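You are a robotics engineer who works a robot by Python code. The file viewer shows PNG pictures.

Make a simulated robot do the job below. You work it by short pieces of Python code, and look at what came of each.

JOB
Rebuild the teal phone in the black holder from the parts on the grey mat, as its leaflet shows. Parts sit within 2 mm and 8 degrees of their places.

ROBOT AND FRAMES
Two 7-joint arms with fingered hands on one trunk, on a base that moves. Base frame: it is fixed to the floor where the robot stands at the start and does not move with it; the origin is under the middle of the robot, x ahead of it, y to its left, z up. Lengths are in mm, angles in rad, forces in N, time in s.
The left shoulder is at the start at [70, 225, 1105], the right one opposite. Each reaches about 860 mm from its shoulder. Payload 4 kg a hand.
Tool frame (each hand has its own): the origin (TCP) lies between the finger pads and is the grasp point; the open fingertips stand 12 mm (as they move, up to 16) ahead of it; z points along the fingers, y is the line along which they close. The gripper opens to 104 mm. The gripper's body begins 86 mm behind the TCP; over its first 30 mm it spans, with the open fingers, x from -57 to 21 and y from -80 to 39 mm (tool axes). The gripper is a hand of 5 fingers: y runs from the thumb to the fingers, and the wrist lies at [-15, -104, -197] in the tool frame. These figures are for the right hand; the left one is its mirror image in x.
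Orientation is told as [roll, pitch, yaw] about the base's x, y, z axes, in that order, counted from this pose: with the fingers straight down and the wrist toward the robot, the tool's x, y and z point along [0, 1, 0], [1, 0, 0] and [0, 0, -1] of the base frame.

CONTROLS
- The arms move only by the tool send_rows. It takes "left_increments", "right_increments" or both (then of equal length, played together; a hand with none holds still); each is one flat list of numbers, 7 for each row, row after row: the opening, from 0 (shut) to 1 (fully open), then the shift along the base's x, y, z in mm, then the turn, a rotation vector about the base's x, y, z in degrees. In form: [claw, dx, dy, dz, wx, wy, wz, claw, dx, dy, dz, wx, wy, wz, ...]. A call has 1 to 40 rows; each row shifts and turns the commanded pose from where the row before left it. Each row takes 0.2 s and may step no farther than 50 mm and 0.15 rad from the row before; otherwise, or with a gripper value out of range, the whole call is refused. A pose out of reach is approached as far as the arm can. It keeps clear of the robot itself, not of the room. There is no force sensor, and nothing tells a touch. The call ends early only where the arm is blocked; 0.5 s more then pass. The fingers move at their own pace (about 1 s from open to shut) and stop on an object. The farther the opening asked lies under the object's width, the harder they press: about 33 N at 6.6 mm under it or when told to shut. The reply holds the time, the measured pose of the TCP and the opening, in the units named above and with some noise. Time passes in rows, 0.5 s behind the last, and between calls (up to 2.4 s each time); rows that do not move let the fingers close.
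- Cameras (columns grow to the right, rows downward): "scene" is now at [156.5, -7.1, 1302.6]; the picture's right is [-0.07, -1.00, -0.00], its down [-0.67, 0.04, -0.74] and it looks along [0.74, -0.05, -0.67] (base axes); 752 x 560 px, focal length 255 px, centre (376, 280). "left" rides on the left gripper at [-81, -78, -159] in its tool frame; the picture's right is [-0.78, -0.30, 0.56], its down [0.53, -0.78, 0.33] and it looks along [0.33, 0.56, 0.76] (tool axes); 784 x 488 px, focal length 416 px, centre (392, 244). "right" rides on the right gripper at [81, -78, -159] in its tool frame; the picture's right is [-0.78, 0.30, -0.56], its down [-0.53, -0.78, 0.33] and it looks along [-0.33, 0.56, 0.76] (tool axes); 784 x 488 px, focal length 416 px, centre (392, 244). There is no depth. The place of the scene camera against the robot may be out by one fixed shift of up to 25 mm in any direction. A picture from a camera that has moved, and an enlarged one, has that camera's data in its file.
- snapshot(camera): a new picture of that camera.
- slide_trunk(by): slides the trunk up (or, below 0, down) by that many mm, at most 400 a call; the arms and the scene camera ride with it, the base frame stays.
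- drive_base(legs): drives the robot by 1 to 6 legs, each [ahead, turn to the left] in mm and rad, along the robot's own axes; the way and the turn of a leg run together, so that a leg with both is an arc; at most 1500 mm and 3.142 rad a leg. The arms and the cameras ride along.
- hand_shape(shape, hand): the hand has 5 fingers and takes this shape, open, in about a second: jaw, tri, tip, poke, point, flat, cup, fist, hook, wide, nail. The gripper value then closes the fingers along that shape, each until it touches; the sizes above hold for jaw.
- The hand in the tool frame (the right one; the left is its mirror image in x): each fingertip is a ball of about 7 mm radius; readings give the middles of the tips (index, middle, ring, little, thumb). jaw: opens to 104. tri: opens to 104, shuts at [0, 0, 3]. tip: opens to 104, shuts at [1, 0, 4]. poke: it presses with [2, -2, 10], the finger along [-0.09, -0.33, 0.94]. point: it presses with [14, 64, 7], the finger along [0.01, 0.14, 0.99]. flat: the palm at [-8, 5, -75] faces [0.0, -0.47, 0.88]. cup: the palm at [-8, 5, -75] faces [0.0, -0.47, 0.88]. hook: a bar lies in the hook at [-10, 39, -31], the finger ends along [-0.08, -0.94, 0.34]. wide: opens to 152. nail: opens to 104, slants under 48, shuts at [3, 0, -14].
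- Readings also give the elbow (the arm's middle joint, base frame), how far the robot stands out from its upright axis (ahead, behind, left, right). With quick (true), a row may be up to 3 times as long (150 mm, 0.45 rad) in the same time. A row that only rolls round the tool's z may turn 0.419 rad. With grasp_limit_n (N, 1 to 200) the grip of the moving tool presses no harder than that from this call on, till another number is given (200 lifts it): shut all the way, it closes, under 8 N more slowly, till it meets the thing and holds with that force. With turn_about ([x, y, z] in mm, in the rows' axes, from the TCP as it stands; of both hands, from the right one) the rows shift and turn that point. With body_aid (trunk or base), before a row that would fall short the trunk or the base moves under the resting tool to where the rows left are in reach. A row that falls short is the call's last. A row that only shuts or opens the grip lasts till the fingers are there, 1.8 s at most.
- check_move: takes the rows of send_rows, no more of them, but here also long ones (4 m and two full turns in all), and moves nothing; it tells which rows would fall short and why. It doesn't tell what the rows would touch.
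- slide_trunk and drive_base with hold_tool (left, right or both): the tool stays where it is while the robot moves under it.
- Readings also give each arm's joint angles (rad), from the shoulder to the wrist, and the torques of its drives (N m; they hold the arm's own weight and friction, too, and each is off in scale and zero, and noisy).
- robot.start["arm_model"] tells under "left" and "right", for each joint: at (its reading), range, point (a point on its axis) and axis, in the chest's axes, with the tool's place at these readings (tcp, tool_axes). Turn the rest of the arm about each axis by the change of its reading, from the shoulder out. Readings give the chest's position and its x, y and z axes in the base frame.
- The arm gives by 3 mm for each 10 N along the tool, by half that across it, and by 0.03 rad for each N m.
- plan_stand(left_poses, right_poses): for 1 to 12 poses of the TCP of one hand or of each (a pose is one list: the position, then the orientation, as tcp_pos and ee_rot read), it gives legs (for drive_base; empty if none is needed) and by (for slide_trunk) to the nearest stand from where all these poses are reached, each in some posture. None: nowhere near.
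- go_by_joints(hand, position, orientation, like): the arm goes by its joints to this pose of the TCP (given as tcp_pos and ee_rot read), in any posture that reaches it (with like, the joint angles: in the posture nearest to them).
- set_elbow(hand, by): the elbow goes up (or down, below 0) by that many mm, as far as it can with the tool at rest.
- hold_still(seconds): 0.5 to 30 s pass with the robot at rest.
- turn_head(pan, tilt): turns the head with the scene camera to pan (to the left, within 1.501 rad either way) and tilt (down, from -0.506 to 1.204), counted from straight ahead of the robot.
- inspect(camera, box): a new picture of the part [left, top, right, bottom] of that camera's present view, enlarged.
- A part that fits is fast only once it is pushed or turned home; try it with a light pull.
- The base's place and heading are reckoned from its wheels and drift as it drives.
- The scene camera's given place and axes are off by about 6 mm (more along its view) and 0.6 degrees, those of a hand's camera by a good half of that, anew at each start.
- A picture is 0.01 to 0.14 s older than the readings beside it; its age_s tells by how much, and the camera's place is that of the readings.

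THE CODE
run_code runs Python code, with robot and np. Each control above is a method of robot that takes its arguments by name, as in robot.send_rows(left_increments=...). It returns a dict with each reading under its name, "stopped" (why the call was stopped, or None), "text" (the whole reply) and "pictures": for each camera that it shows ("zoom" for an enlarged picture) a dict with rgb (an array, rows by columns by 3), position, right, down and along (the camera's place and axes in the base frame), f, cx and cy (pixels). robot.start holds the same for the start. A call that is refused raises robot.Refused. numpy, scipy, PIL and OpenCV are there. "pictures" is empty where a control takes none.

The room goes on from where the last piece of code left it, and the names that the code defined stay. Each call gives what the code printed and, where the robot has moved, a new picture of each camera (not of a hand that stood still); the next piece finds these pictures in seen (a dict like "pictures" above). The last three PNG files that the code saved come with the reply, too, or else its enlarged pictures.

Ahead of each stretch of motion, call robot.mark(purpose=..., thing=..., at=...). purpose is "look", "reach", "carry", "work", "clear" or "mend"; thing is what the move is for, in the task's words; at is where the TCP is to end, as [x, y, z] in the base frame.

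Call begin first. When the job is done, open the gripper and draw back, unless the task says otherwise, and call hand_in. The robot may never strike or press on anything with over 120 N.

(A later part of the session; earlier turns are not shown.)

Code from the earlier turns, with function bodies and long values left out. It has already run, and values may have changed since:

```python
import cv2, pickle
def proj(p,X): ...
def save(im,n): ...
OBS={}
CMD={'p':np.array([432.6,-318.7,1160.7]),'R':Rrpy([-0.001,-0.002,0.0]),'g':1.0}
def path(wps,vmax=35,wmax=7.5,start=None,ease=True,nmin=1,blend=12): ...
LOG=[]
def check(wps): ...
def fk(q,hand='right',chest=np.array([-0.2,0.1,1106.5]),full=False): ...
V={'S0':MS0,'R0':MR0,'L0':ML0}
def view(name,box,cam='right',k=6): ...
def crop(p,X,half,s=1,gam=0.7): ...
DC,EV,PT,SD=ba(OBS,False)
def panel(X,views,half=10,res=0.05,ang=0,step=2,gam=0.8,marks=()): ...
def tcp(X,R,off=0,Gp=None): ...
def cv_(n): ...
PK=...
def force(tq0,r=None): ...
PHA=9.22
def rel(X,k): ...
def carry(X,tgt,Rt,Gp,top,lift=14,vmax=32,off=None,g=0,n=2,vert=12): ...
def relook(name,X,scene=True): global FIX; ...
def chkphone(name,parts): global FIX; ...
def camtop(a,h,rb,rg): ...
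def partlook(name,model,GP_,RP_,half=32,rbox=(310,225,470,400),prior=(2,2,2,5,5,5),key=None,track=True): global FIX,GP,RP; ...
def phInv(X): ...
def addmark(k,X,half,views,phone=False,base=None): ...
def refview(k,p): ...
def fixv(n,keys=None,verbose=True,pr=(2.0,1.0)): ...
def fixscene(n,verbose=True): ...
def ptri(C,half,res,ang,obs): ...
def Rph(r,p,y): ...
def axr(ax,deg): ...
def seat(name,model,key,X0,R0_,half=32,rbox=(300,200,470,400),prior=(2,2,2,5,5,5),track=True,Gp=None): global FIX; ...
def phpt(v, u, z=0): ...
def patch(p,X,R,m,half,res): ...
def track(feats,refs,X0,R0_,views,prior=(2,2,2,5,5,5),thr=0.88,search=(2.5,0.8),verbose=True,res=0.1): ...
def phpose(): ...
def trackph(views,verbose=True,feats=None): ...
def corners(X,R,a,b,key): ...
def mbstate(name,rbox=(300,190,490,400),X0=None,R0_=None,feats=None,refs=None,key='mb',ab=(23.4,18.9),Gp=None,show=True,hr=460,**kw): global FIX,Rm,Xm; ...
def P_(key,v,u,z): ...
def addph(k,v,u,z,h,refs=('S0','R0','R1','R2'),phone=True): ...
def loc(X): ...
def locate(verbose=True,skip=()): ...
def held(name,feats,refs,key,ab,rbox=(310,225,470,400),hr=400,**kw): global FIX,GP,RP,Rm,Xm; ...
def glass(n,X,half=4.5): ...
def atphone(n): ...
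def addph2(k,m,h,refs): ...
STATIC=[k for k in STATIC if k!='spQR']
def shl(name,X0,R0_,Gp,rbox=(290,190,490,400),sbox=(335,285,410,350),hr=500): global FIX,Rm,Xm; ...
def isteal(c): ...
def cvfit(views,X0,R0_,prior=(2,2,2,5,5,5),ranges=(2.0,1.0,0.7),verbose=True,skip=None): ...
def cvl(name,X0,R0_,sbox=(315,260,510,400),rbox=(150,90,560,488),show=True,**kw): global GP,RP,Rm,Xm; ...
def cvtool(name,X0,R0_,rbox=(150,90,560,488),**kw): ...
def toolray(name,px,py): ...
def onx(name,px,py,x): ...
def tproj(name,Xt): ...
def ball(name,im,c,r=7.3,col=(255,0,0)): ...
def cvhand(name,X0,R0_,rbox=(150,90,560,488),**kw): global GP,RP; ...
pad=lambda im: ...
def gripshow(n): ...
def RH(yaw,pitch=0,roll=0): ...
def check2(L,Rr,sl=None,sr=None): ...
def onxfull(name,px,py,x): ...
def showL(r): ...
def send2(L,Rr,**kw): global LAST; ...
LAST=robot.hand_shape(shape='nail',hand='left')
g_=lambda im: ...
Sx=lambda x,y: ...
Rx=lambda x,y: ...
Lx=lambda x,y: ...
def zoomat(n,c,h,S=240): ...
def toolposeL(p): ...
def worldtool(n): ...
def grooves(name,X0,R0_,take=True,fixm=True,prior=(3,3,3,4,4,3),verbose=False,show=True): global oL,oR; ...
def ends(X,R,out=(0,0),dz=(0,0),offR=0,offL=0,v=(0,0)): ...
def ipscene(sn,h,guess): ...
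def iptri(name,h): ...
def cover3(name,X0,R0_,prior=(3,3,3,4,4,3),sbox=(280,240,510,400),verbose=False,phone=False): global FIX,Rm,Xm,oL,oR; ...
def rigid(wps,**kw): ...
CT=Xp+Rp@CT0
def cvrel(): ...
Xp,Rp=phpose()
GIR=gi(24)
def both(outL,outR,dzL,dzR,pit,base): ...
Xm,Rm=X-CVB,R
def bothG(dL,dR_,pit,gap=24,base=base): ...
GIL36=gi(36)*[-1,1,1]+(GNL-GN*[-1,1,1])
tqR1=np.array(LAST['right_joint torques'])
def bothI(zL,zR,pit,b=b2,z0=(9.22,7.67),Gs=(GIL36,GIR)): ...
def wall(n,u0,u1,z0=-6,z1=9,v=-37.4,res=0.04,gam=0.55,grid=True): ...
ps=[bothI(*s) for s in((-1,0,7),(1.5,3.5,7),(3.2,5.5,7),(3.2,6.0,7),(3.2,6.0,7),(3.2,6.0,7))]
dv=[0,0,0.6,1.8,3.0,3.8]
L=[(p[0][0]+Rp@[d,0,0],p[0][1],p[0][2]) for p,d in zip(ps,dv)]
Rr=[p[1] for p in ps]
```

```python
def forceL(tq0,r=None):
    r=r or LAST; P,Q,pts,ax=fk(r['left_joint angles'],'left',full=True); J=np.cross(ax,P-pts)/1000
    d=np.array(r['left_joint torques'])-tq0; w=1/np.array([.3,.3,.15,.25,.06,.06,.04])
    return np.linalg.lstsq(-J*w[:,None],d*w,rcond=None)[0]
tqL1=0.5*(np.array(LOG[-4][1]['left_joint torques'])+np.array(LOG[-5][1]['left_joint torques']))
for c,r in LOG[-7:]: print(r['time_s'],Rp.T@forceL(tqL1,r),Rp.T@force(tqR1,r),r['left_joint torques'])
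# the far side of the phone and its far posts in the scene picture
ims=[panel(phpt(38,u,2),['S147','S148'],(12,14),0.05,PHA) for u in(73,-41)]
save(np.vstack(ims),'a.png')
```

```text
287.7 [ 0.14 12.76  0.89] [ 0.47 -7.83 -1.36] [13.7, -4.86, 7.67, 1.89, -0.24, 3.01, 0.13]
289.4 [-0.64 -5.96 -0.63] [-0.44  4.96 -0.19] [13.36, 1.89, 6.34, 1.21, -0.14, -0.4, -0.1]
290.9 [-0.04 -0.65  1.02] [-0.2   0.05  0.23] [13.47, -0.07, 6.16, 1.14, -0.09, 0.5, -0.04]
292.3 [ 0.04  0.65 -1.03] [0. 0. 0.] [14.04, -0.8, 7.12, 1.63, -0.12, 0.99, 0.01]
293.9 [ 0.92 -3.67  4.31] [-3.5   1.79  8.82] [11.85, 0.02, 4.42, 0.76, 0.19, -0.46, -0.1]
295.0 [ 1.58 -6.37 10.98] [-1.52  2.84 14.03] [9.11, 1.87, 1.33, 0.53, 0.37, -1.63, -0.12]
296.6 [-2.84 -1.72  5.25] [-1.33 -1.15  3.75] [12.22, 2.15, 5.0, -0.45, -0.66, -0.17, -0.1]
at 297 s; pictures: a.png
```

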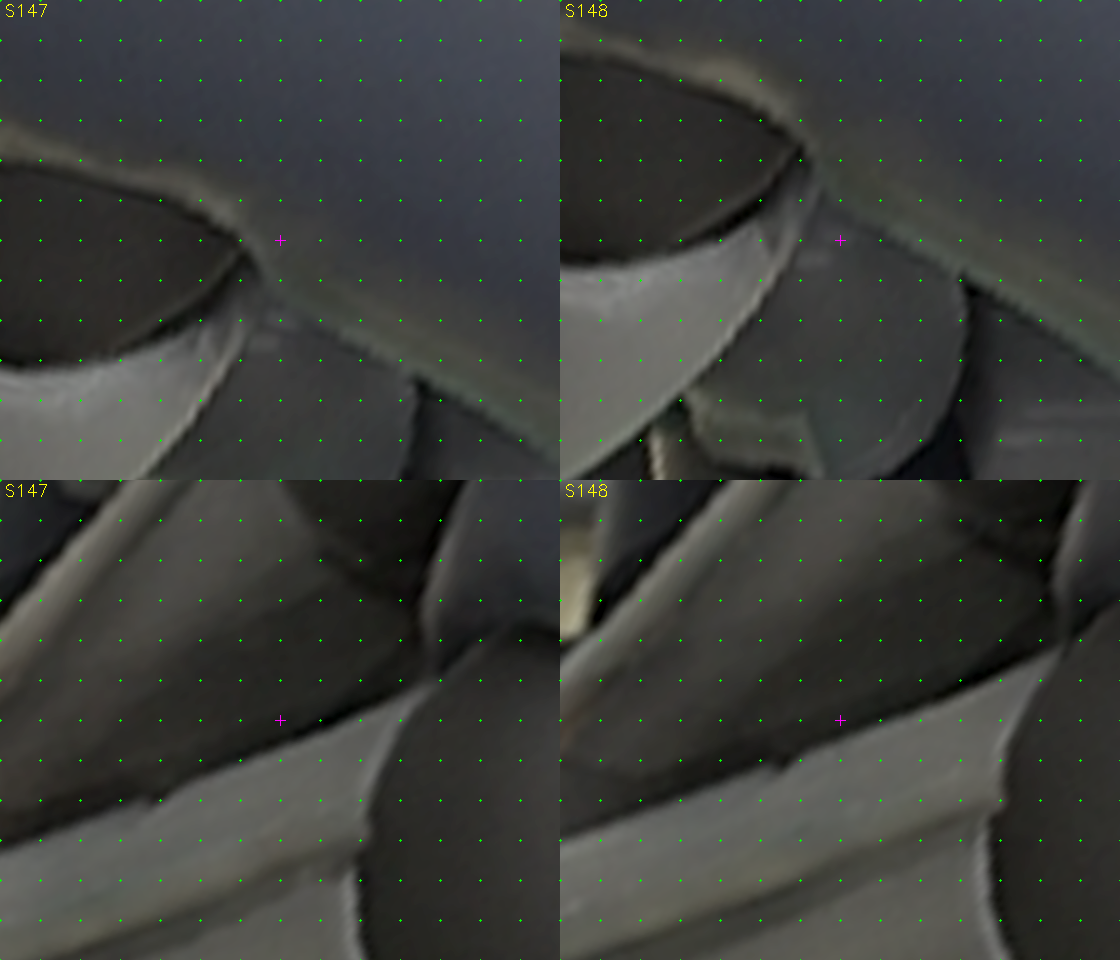

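```python
ps=[bothI(*s) for s in((3.4,9,7),(4.2,11.5,7),(5.4,12.5,7),(7,12.5,7),(9.5,12.5,7),(12,12.5,7))]
dv=[4.6,5.4,5.8,6,6,6]
L=[(p[0][0]+Rp@[d,0,0],p[0][1],p[0][2]) for p,d in zip(ps,dv)]; Rr=[p[1] for p in ps]
robot.mark(purpose="work",thing="try the back cover with a light pull",at=[float(x) for x in L[-1][0]])
send2(L,Rr); print('F',Rp.T@force(tqR1),Rp.T@forceL(tqL1))
cover3('149',Xm,Rm,sbox=(345,280,510,400),verbose=True); cvrel()
save(np.vstack([wall(n,38,98,-5,12,res=0.05) for n in('L148','L149')]+[wall(n,-66,-6,-6,10,res=0.05) for n in('R148','R149')]),'a.png')
```

```text
t 298.1 tcp [440.2, -218.9, 851.6] err [-0.42  0.15 -0.99] rpy [ -2.98   2.64 100.78] gap 24.8 tips [  2.3  20.1 -13.7] [  2.7 -19.7 -15.4] stop None
   q [1.367, 1.122, -1.48, 1.899, 1.963, -1.162, -1.122] tq [12.66, 0.97, 6.45, 1.54, 0.41, 0.21, -0.13] elbow [228.0, -514.1, 1072.6] chest [-0.8, -0.2, 1104.7]
  L tcp [423.5, -84.8, 850.4] err [ 0.01 -0.97 -0.13] rpy [  3.21   2.58 -79.81] gap 36.7 tips [ -1.1  25.8 -12.5] [ -0.4 -26.5 -15.1]
   q [1.183, 0.323, -1.321, 1.897, 1.145, -1.201, 0.087] tq [14.39, -1.01, 7.1, 1.39, -0.1, 0.89, 0.09] elbow [370.9, 310.3, 987.6]
F [-0.75 -0.11  0.67] [ 0.16  0.28 -1.23]
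R149 marks ['spot9', 'scrNL', 'scrNR'] x [-4.17 -1.72 -0.39  1.62 -1.14  0.69] rms 0.29
L149 marks ['scrNL', 'post1'] x [ 0.61  0.32  1.22  0.25 -0.62 -0.5 ] rms 0.09
cover feats {'S149': [2, 5], 'L149': [0, 2, 3, 5], 'R149': []} edges {'S149': [46, 9, 18, 12], 'L149': [46, 8, 18, 13], 'R149': [46, 3, 0, 10]} rms 0.53 sd [0.06 0.05 0.09 0.06 0.13 0.04]
cover [ 426.91 -155.88  850.66] rpy [ 0.13 -0.01  9.57]
  L groove: v 3.67 out 7.92 z 8.50 off [-0.77 -0.95 -0.83]
  R groove: v -0.50 out -0.60 z 10.62 off [ 0.47  1.78 -1.55]
cover on phone: v,u,z [ 0.28 -0.2   0.32] rpy [ 0.13 -0.01 -0.11]
NL NR FR FL
 [[ 0.43 -0.13  0.49]
 [ 0.13 -0.13  0.14]
 [ 0.13 -0.27  0.15]
 [ 0.43 -0.27  0.5 ]]
at 298 s; pictures: scene, right, left, b.png, a.png
```

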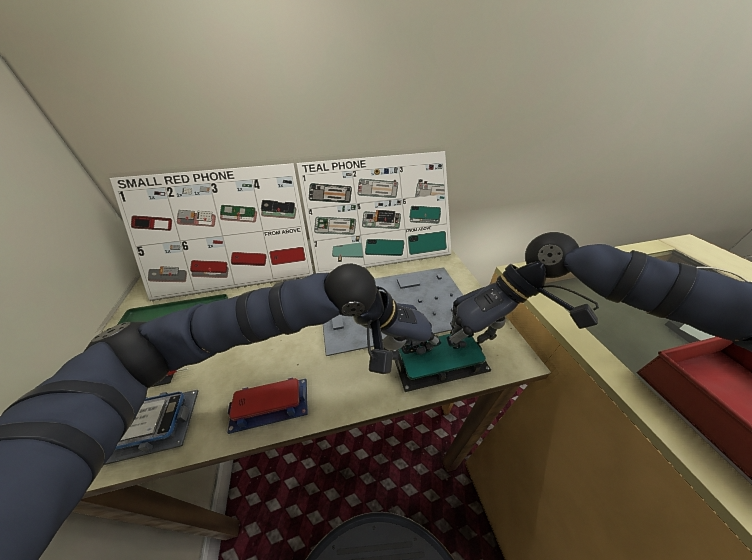

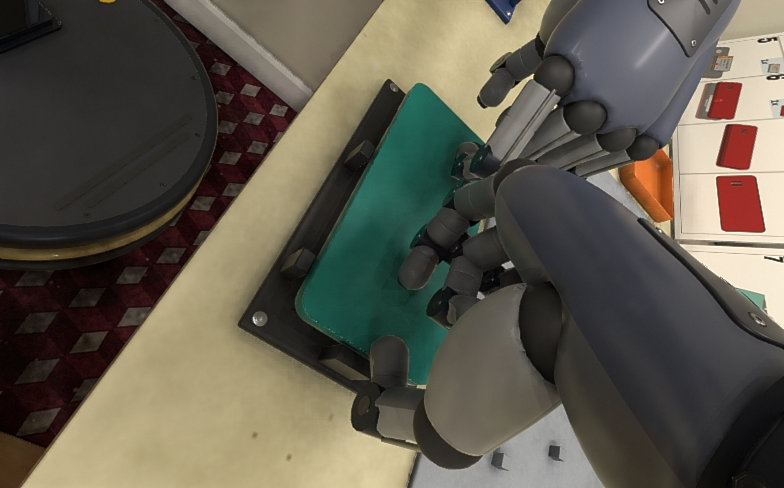

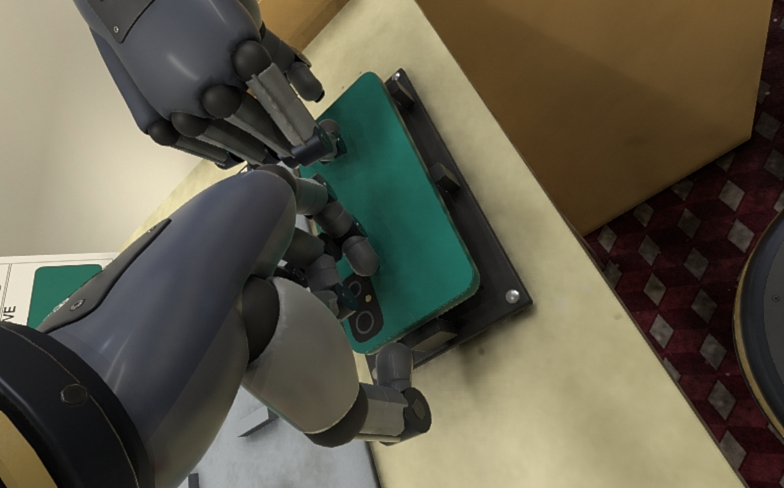

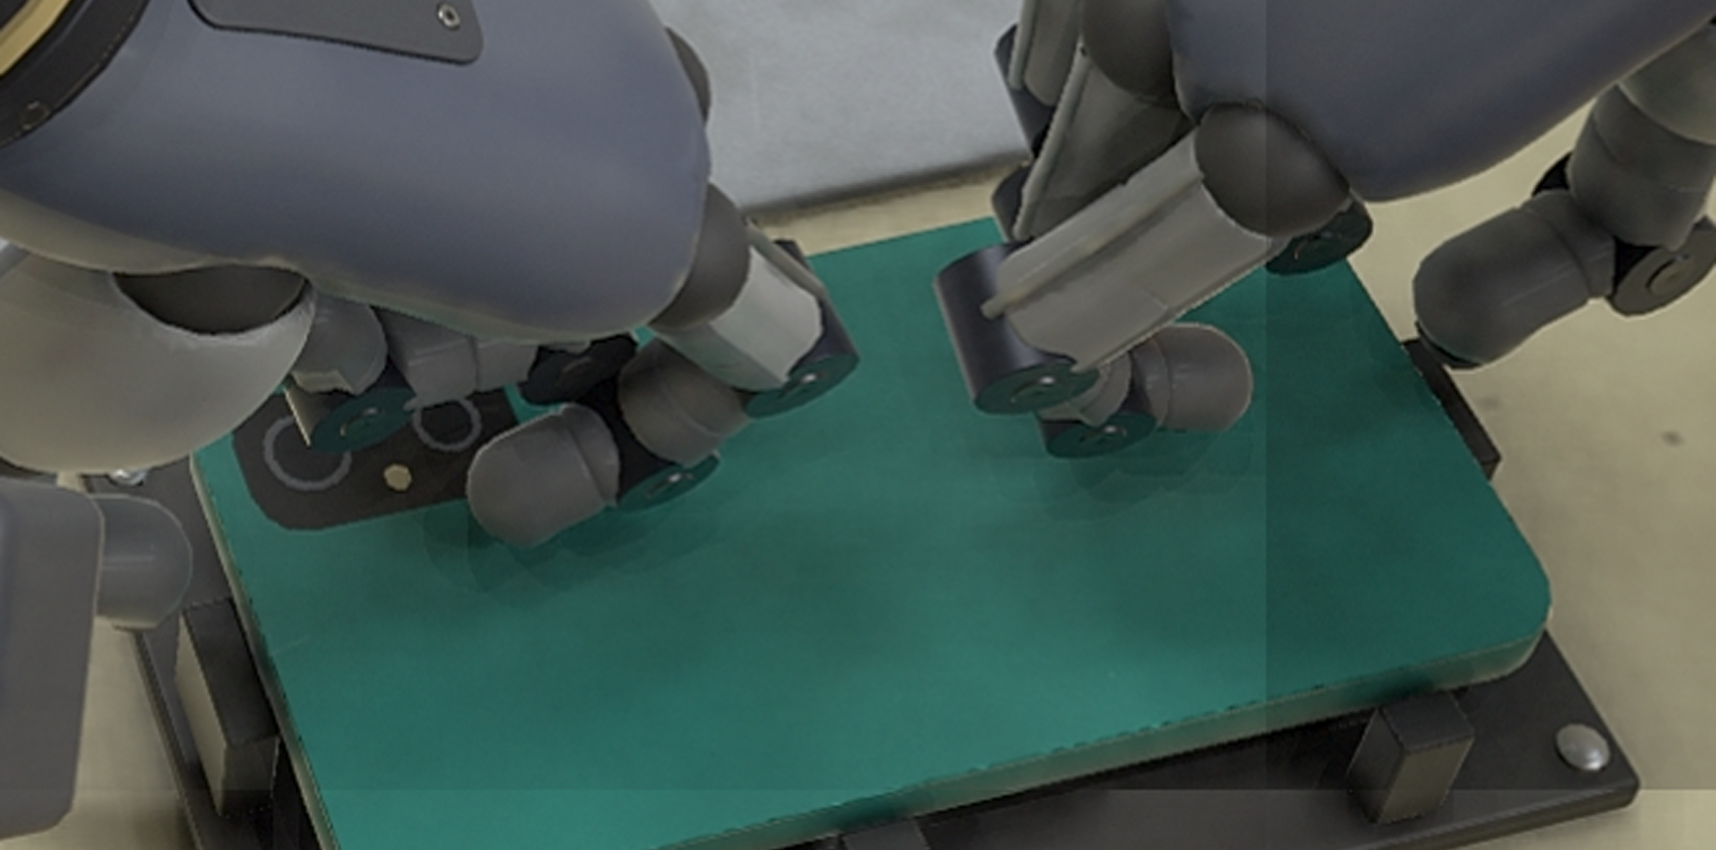

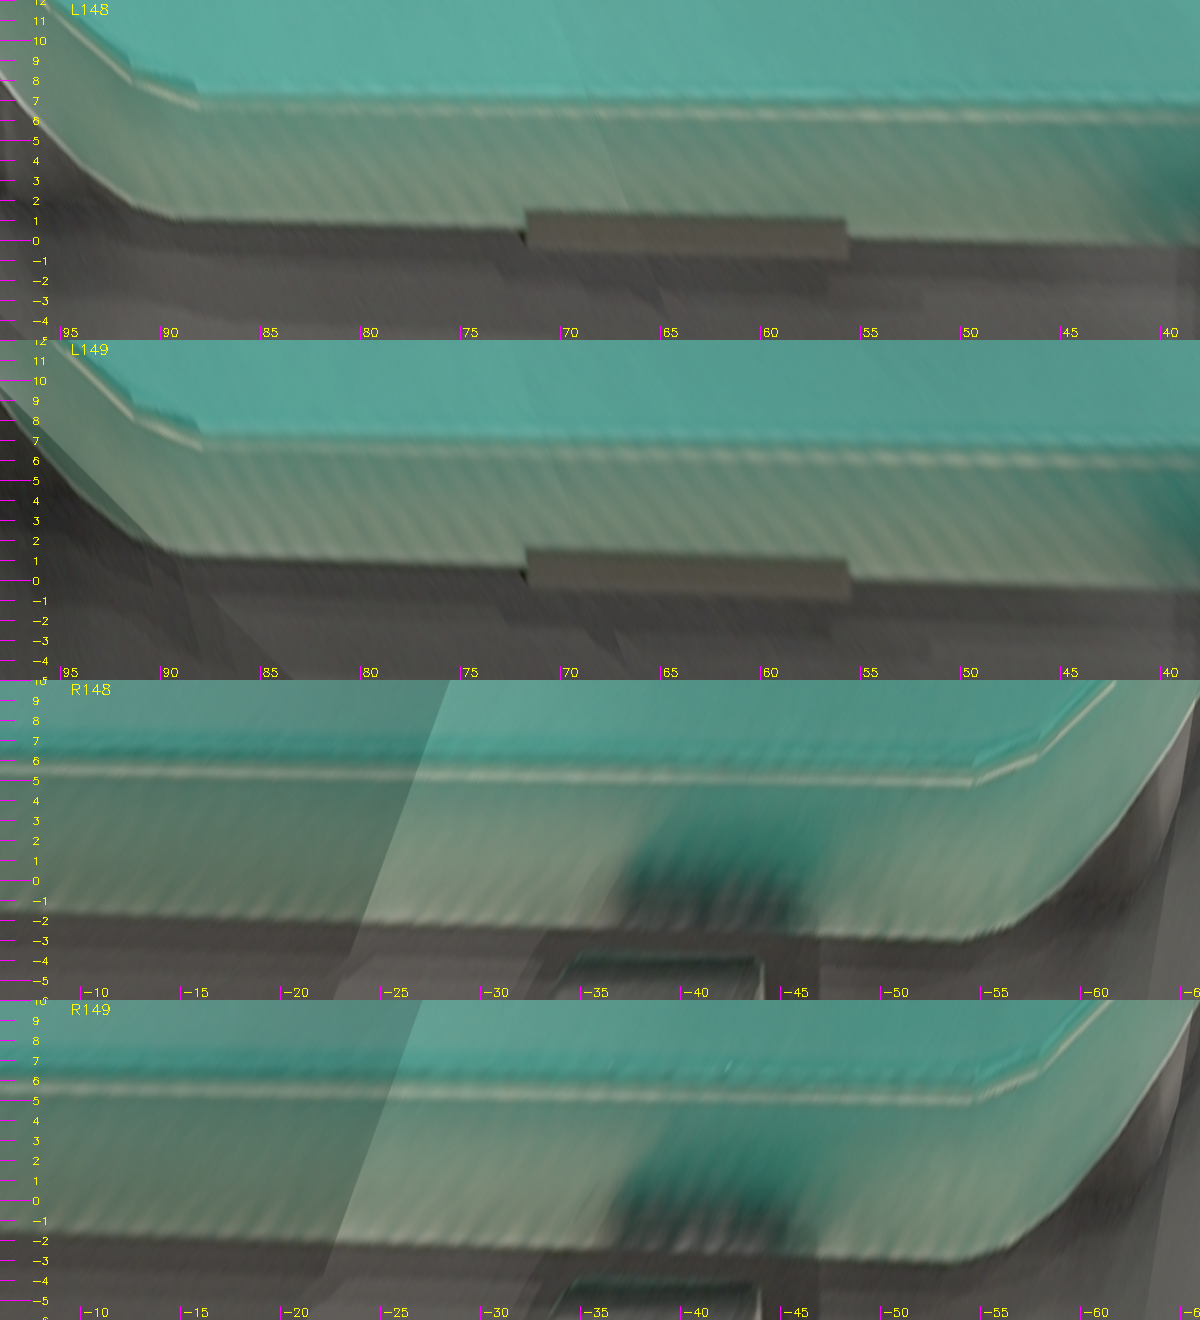

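```python
X=PK['mb']+[0,0,4.5]
print([k for k in V if k[0]=='S' and 100<int(''.join(c for c in k if c.isdigit()) or 0)<120])
ims=[panel(X,[a,b],(34,26),0.075,PHA,step=4) for a,b in(('R112','R113'),('R114','R115'))]
save(np.vstack(ims),'a.png')
for c,r in LOG:
    if 215<r['time_s']<241: print(r['time_s'],c['p'],round(c['g']*104,1),r['right_tcp_pos'])
```

```text
['S101', 'S102', 'S103', 'S104', 'S105', 'S106', 'S107', 'S108', 'S109', 'S110', 'S111', 'S112', 'S113', 'S114', 'S115', 'S116', 'S117', 'S118', 'S119']
216.3 [ 433.64 -223.79  844.17] 0.0 [433.1, -223.1, 842.2]
217.0 [ 433.45 -224.04  843.93] 0.0 [433.4, -224.0, 842.2]
217.5 [ 433.22 -223.1   843.93] 0 [432.4, -224.7, 842.0]
218.8 [ 433.22 -223.1   843.93] 17.0 [432.4, -224.8, 842.1]
220.7 [ 436.36 -239.22  839.37] 17.0 [437.3, -238.1, 840.6]
221.4 [ 436.36 -239.22  836.57] 17.0 [437.3, -237.9, 840.1]
222.6 [ 435.99 -225.08  856.57] 30.0 [434.8, -225.5, 854.9]
225.2 [545.46  -4.67 835.5 ] 41.0 [546.2, -4.9, 834.5]
226.2 [545.07  -5.07 826.36] 41.0 [546.3, -5.8, 824.6]
227.1 [545.07  -5.07 826.36] 0 [546.3, -5.7, 825.0]
230.3 [ 410.85 -110.08  853.69] 0.0 [411.2, -110.6, 851.6]
231.3 [ 411.65 -109.92  844.01] 0.0 [412.5, -110.6, 842.9]
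232.8 [ 411.65 -109.92  844.01] 39.0 [412.5, -110.4, 843.0]
235.1 [ 416.51 -137.52  837.97] 39.0 [415.9, -136.5, 841.2]
236.0 [ 416.53 -137.65  835.43] 39.0 [417.5, -135.7, 841.2]
239.8 [633.89  14.32 867.21] 104.0 [634.2, 15.7, 865.0]
at 298 s; pictures: a.png
```

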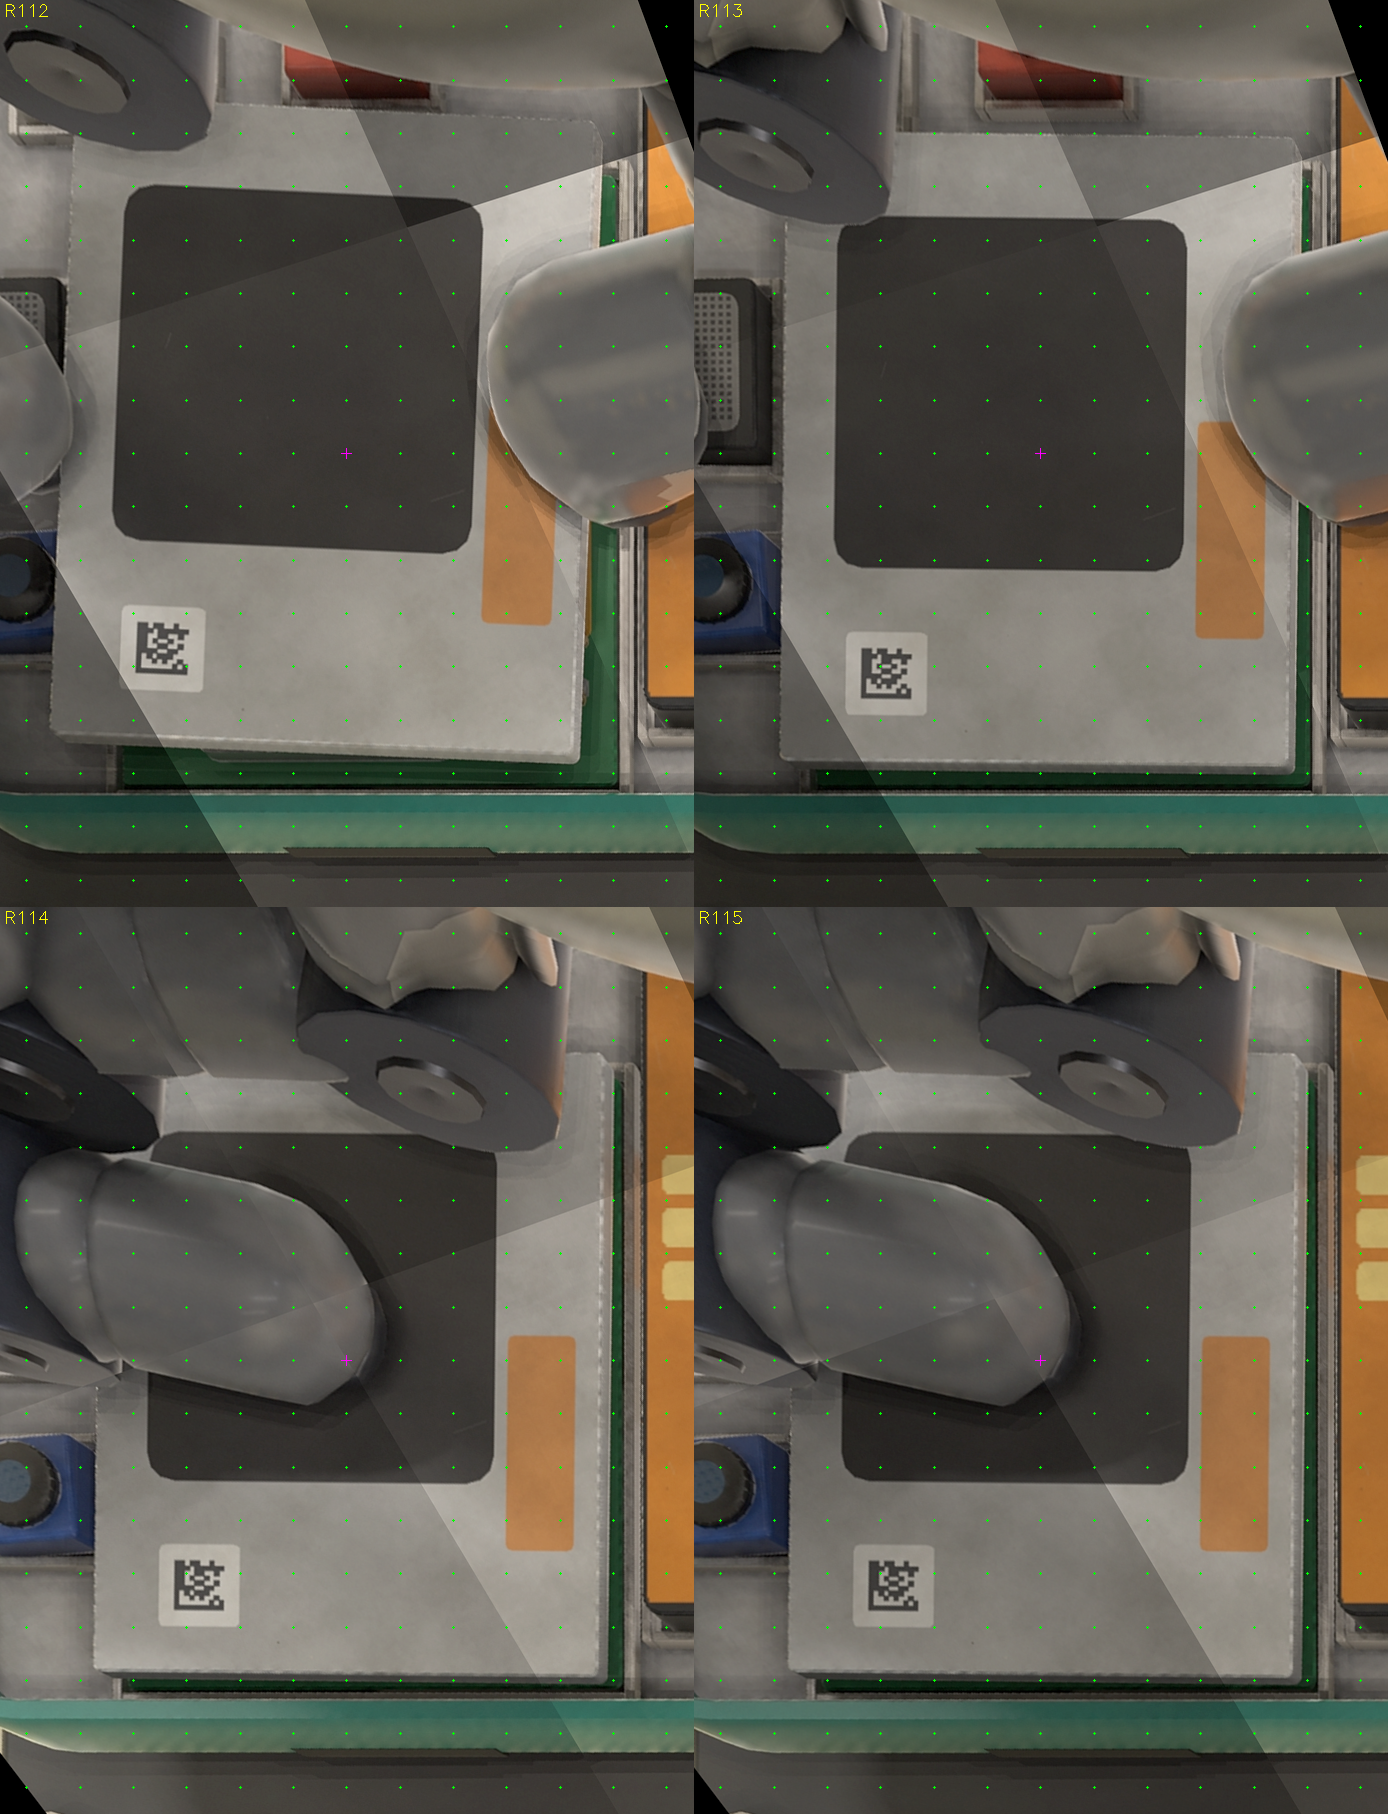

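```python
P,Q=worldtool('R149'); BI=np.array([2.2,19.3,-14.0]); X0b=P+Q@BI; OFFb=X0b-(CMD['p']+CMD['R']@BI); print(loc(X0b),OFFb)
R=CMD['R']; g=CMD['g']
w=lambda v,u,z:(tcp(phpt(v,u,z),R,OFFb,BI),R,g)
ps=path([w(50,-29,20),w(50,-29,8.6),w(46,-29,8.4)],vmax=14,blend=4)+[w(43.5,-29,8.4),w(41.5,-29,8.4),w(40.8,-29,8.4)]
print(len(ps),check(ps)[:60])
robot.mark(purpose="work",thing="try whether the back cover is fast",at=[float(x) for x in ps[-1][0]])
send2([],ps); print('F',Rp.T@force(tqR1))
view('L150',[224,0,764,488],'left'); fixv('L150',['scrNL','post1'],pr=(3,2.5))
view('S150',[345,280,510,400],'scene'); FIX=STATIC; fixscene('S150',False)
view('R150',[20,0,560,488]); fixv('R150',None,pr=(3,2.5))
P,Q=worldtool('R150'); print('ball',loc(P+Q@BI))
save(np.vstack([wall(n,-66,98,-6,10,res=0.1) for n in('L149','L150','S149','S150')]),'a.png')
a=crop(cv_('S150'),Xm,330,2.6,0.75)[0]; save(a[max(0,a.shape[0]//2-600):a.shape[0]//2+400],'b.png')
```

```text
[  0.73 -26.51  18.47] [ 0.61  1.82 -1.76]
10 every row is in reach
right fingertips at the last pose, as 
t 300.5 tcp [483.0, -213.6, 842.5] err [ 2.42  1.49 -0.01] rpy [ -3.21   2.52 100.61] gap 24.8 tips [  1.6  18.9 -13.8] [  2.7 -19.7 -15.4] stop None
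   q [1.372, 1.016, -1.491, 1.731, 1.979, -1.178, -1.183] tq [12.21, 1.69, 5.44, 2.74, 0.58, -0.57, -0.05] elbow [258.2, -496.0, 1066.6] chest [-0.4, -0.1, 1104.5]
  L tcp [423.8, -84.7, 850.2] err [ 0.31 -0.87 -0.33] rpy [  3.21   2.58 -79.81] gap 36.7 tips [ -1.4  25.  -13.7] [ -0.4 -26.5 -15.1]
   q [1.183, 0.323, -1.321, 1.897, 1.145, -1.201, 0.087] tq [14.17, -0.74, 7.27, 1.21, -0.17, 0.93, 0.02] elbow [370.9, 310.3, 987.6]
F [2.82 0.7  0.69]
L150 marks ['scrNL', 'post1'] x [ 0.61  0.3   1.17  0.22 -0.64 -0.61] rms 0.09
R150 marks ['scrNL', 'scrNR'] x [-0.09  0.17  0.2   0.45 -0.48  0.55] rms 0.01
ball [ 42.99 -28.4    8.62]
at 300 s; pictures: scene, right, a.png, b.png
```

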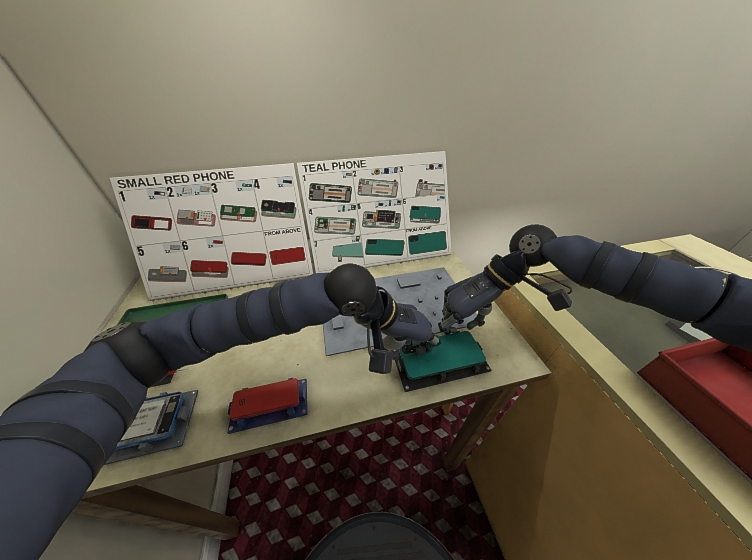

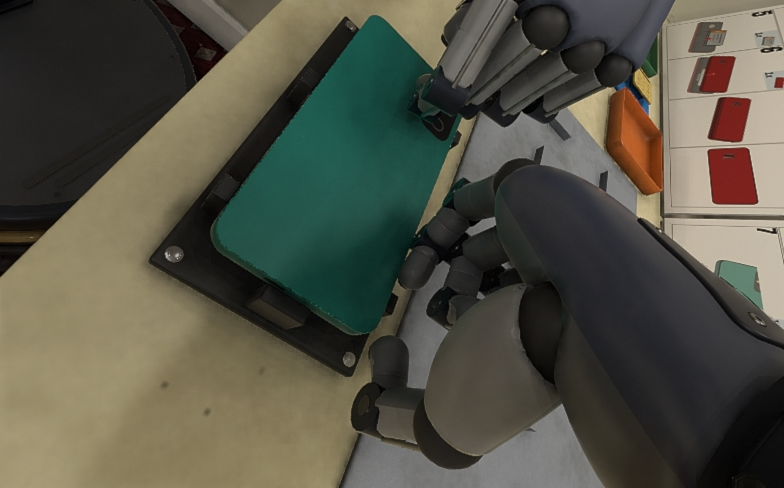

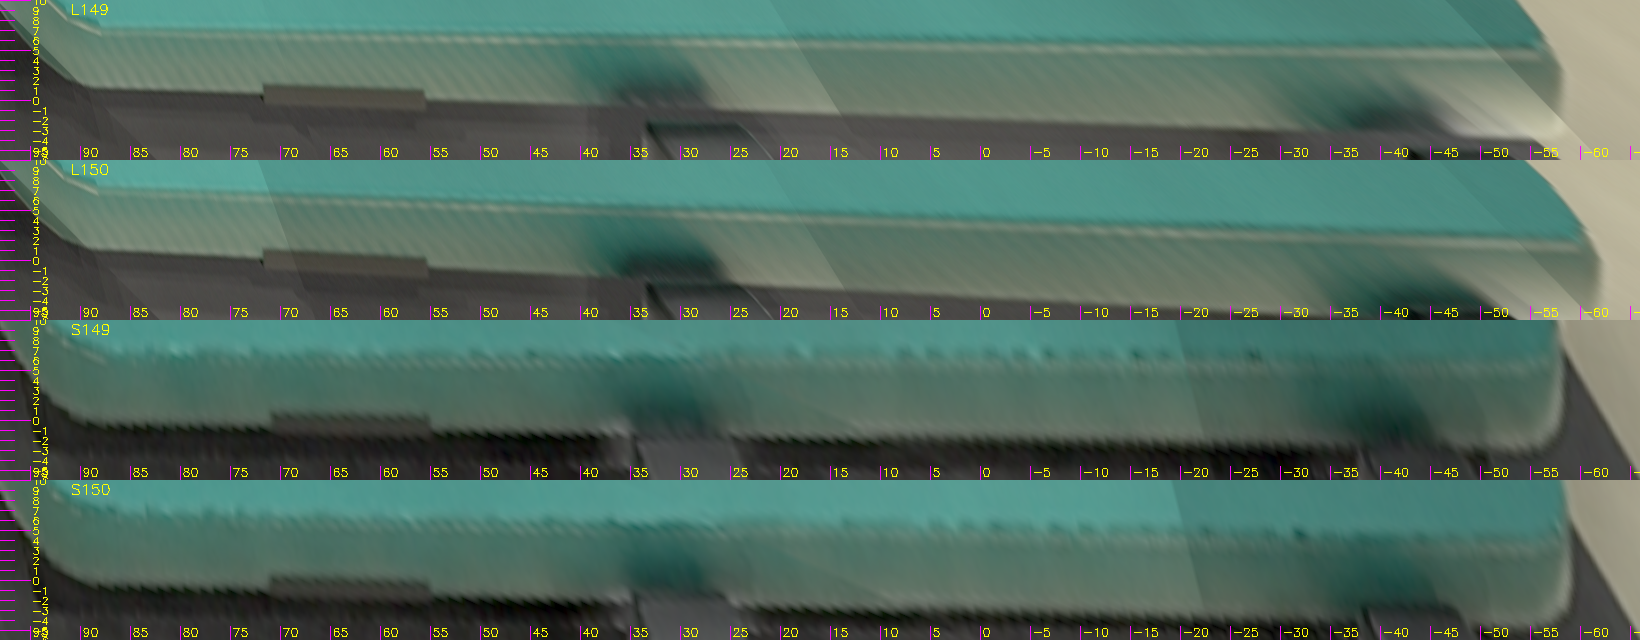

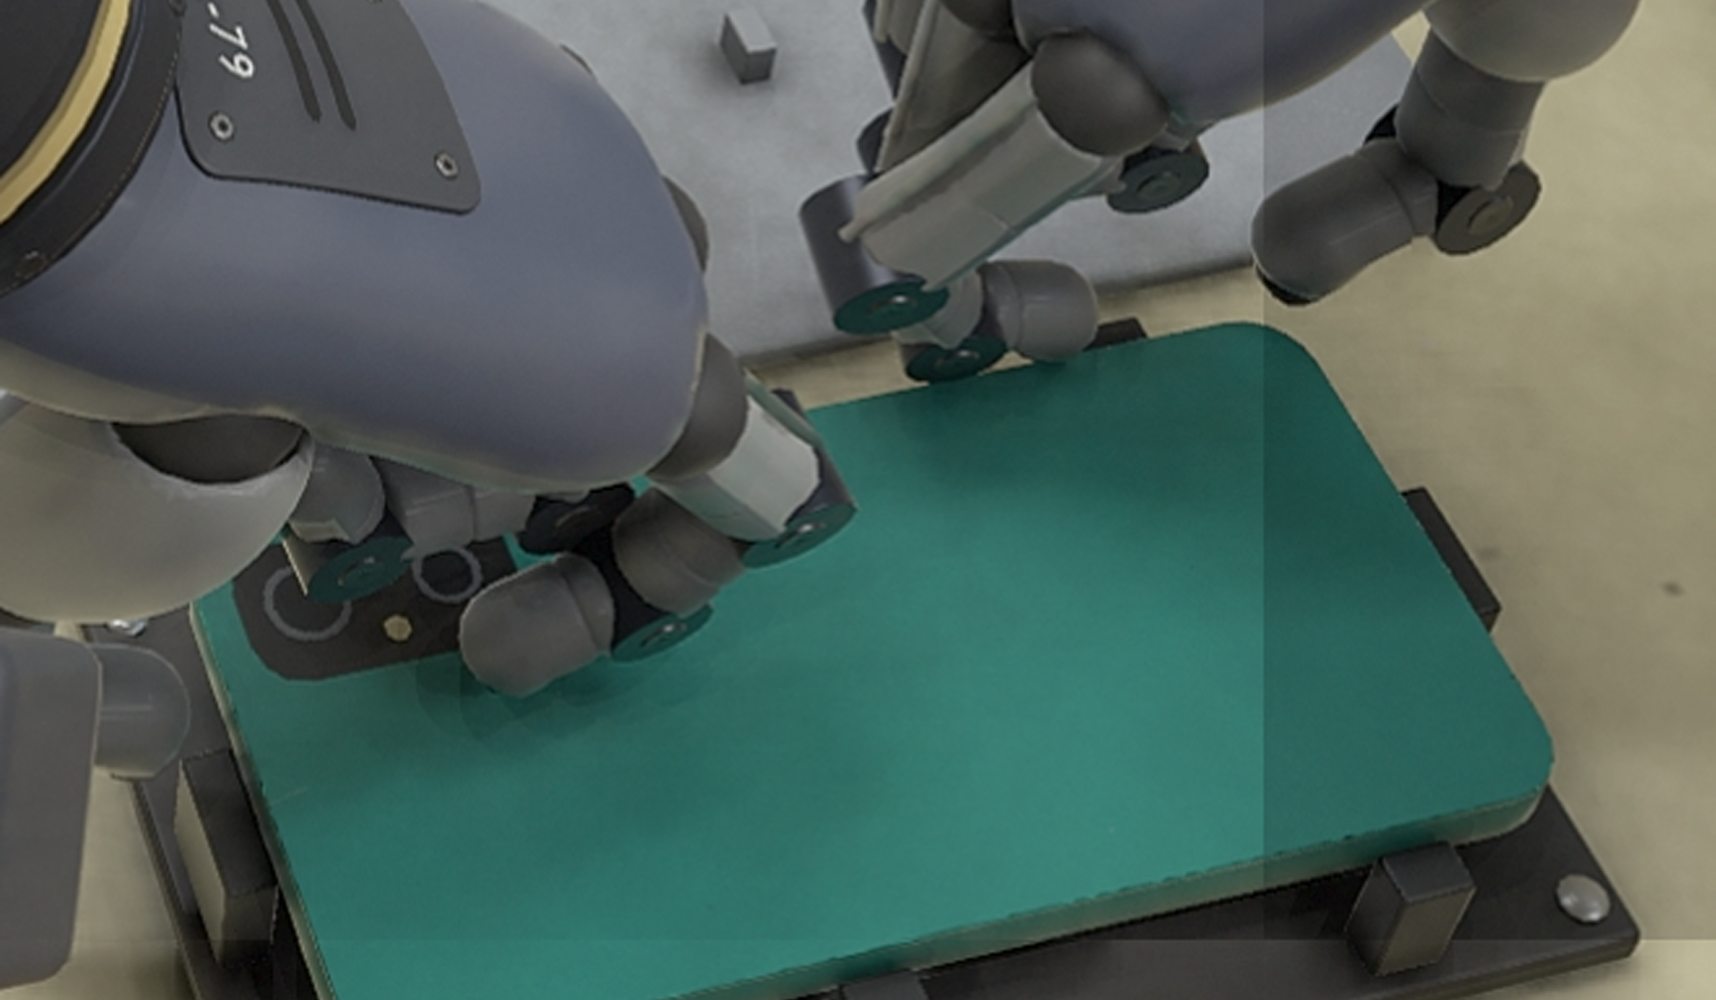

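```python
def wallprof(n,u,v=-37.4):
    im=wall(n,u-3,u+3,-10,11,v=v,res=0.04,gam=1,grid=False)[30:].astype(float).mean(1); zs=11-0.04*(30+np.arange(len(im)))
    gch=im[:,1]-im[:,0]; d=np.gradient(cv2.GaussianBlur(gch[:,None],(0,0),2)[:,0]); lum=np.gradient(cv2.GaussianBlur(im[:,1][:,None],(0,0),2)[:,0])
    i=np.argmin(np.where(zs>0.5,d,0)); j=np.argmin(np.where(zs<zs[i]-3,lum,0)); return zs[i],zs[j]
for u in(82,46,15,0,-15,-25):
    print(u,[ (n,np.round(wallprof(n,u),2),round(np.subtract(*wallprof(n,u)),2)) for n in('L149','L150')])
save(np.vstack([wall(n,-66,10,-10,9,res=0.05) for n in('L149','L150','S149','S150')]),'a.png')
```

```text
82 [('L149', array([7.16, 1.08]), np.float64(6.08)), ('L150', array([7.12, 0.84]), np.float64(6.28))]
46 [('L149', array([ 6.48, -0.2 ]), np.float64(6.68)), ('L150', array([ 5.72, -1.16]), np.float64(6.88))]
15 [('L149', array([ 6.08, -1.28]), np.float64(7.36)), ('L150', array([ 4.64, -2.8 ]), np.float64(7.44))]
0 [('L149', array([ 5.92, -1.8 ]), np.float64(7.72)), ('L150', array([ 4.08, -3.68]), np.float64(7.76))]
-15 [('L149', array([ 5.64, -2.36]), np.float64(8.0)), ('L150', array([ 3.56, -4.48]), np.float64(8.04))]
-25 [('L149', array([ 5.52, -2.72]), np.float64(8.24)), ('L150', array([ 3.28, -5.08]), np.float64(8.36))]
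at 300 s; pictures: a.png
```

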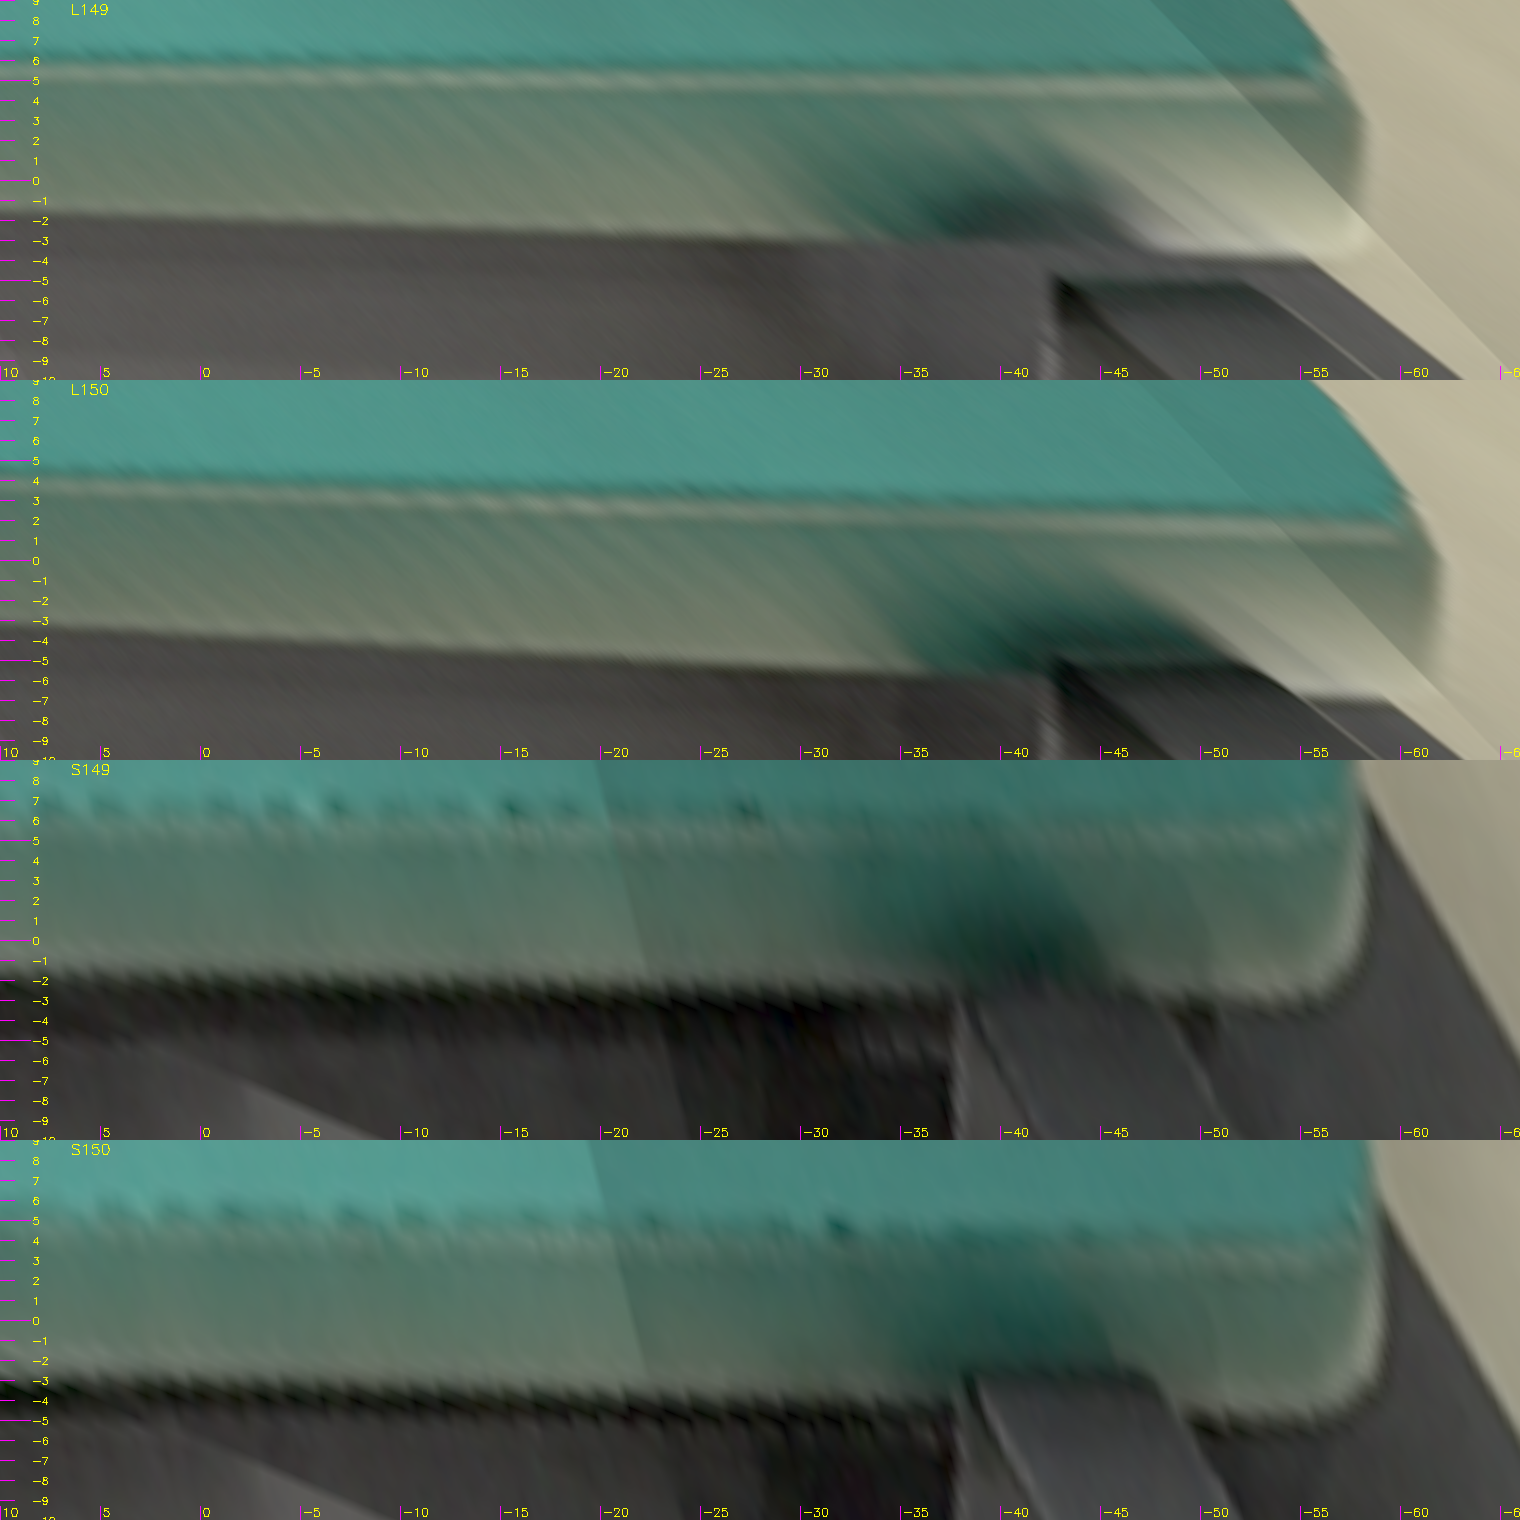

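```python
print(PT['sim'],list(OBS['sim']))
X=np.array([564,-262,828.3])
c=[]
for n in V:
    try: p=cv_(n)
    except Exception: continue
    uv=proj(p,X)[0]; H,W=p['rgb'].shape[:2]; d=(X-p['position'])@p['along']
    if d>50 and 60<uv[0]<W-60 and 60<uv[1]<H-60: c.append((round(d/p['f'],3),n))
c.sort(); print(c[:40])
names=[n for _,n in c[:12]]
ims=[panel(X,names[i:i+6],(20,13),0.1,PHA,step=5) for i in(0,6)]
save(np.vstack(ims),'a.png')
view('S150b',[425,270,480,325],'scene'); 
save(panel(X,['S0','S150b'],(22,16),0.05,PHA,step=2),'b.png')
```

```text
[ 562.34 -262.53  828.21] ['S0', 'R0', 'R1', 'R2']
[(np.float64(0.104), 'R2'), (np.float64(0.144), 'L148'), (np.float64(0.144), 'L149'), (np.float64(0.144), 'L150'), (np.float64(0.145), 'L143'), (np.float64(0.149), 'L144'), (np.float64(0.15), 'L139'), (np.float64(0.15), 'L141'), (np.float64(0.15), 'L142'), (np.float64(0.15), 'L145'), (np.float64(0.151), 'L140'), (np.float64(0.153), 'R1'), (np.float64(0.198), 'R0'), (np.float64(0.412), 'S132'), (np.float64(0.412), 'S51'), (np.float64(0.412), 'S69'), (np.float64(0.412), 'S94p'), (np.float64(0.413), 'S0'), (np.float64(0.413), 'S100'), (np.float64(0.413), 'S101'), (np.float64(0.413), 'S102'), (np.float64(0.413), 'S103'), (np.float64(0.413), 'S104'), (np.float64(0.413), 'S105'), (np.float64(0.413), 'S111'), (np.float64(0.413), 'S112'), (np.float64(0.413), 'S113'), (np.float64(0.413), 'S117'), (np.float64(0.413), 'S118'), (np.float64(0.413), 'S119'), (np.float64(0.413), 'S120'), (np.float64(0.413), 'S121'), (np.float64(0.413), 'S131'), (np.float64(0.413), 'S137'), (np.float64(0.413), 'S138'), (np.float64(0.413), 'S139'), (np.float64(0.413), 'S140'), (np.float64(0.413), 'S141'), (np.float64(0.413), 'S142'), (np.float64(0.413), 'S143')]
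at 300 s; pictures: a.png, b.png
```

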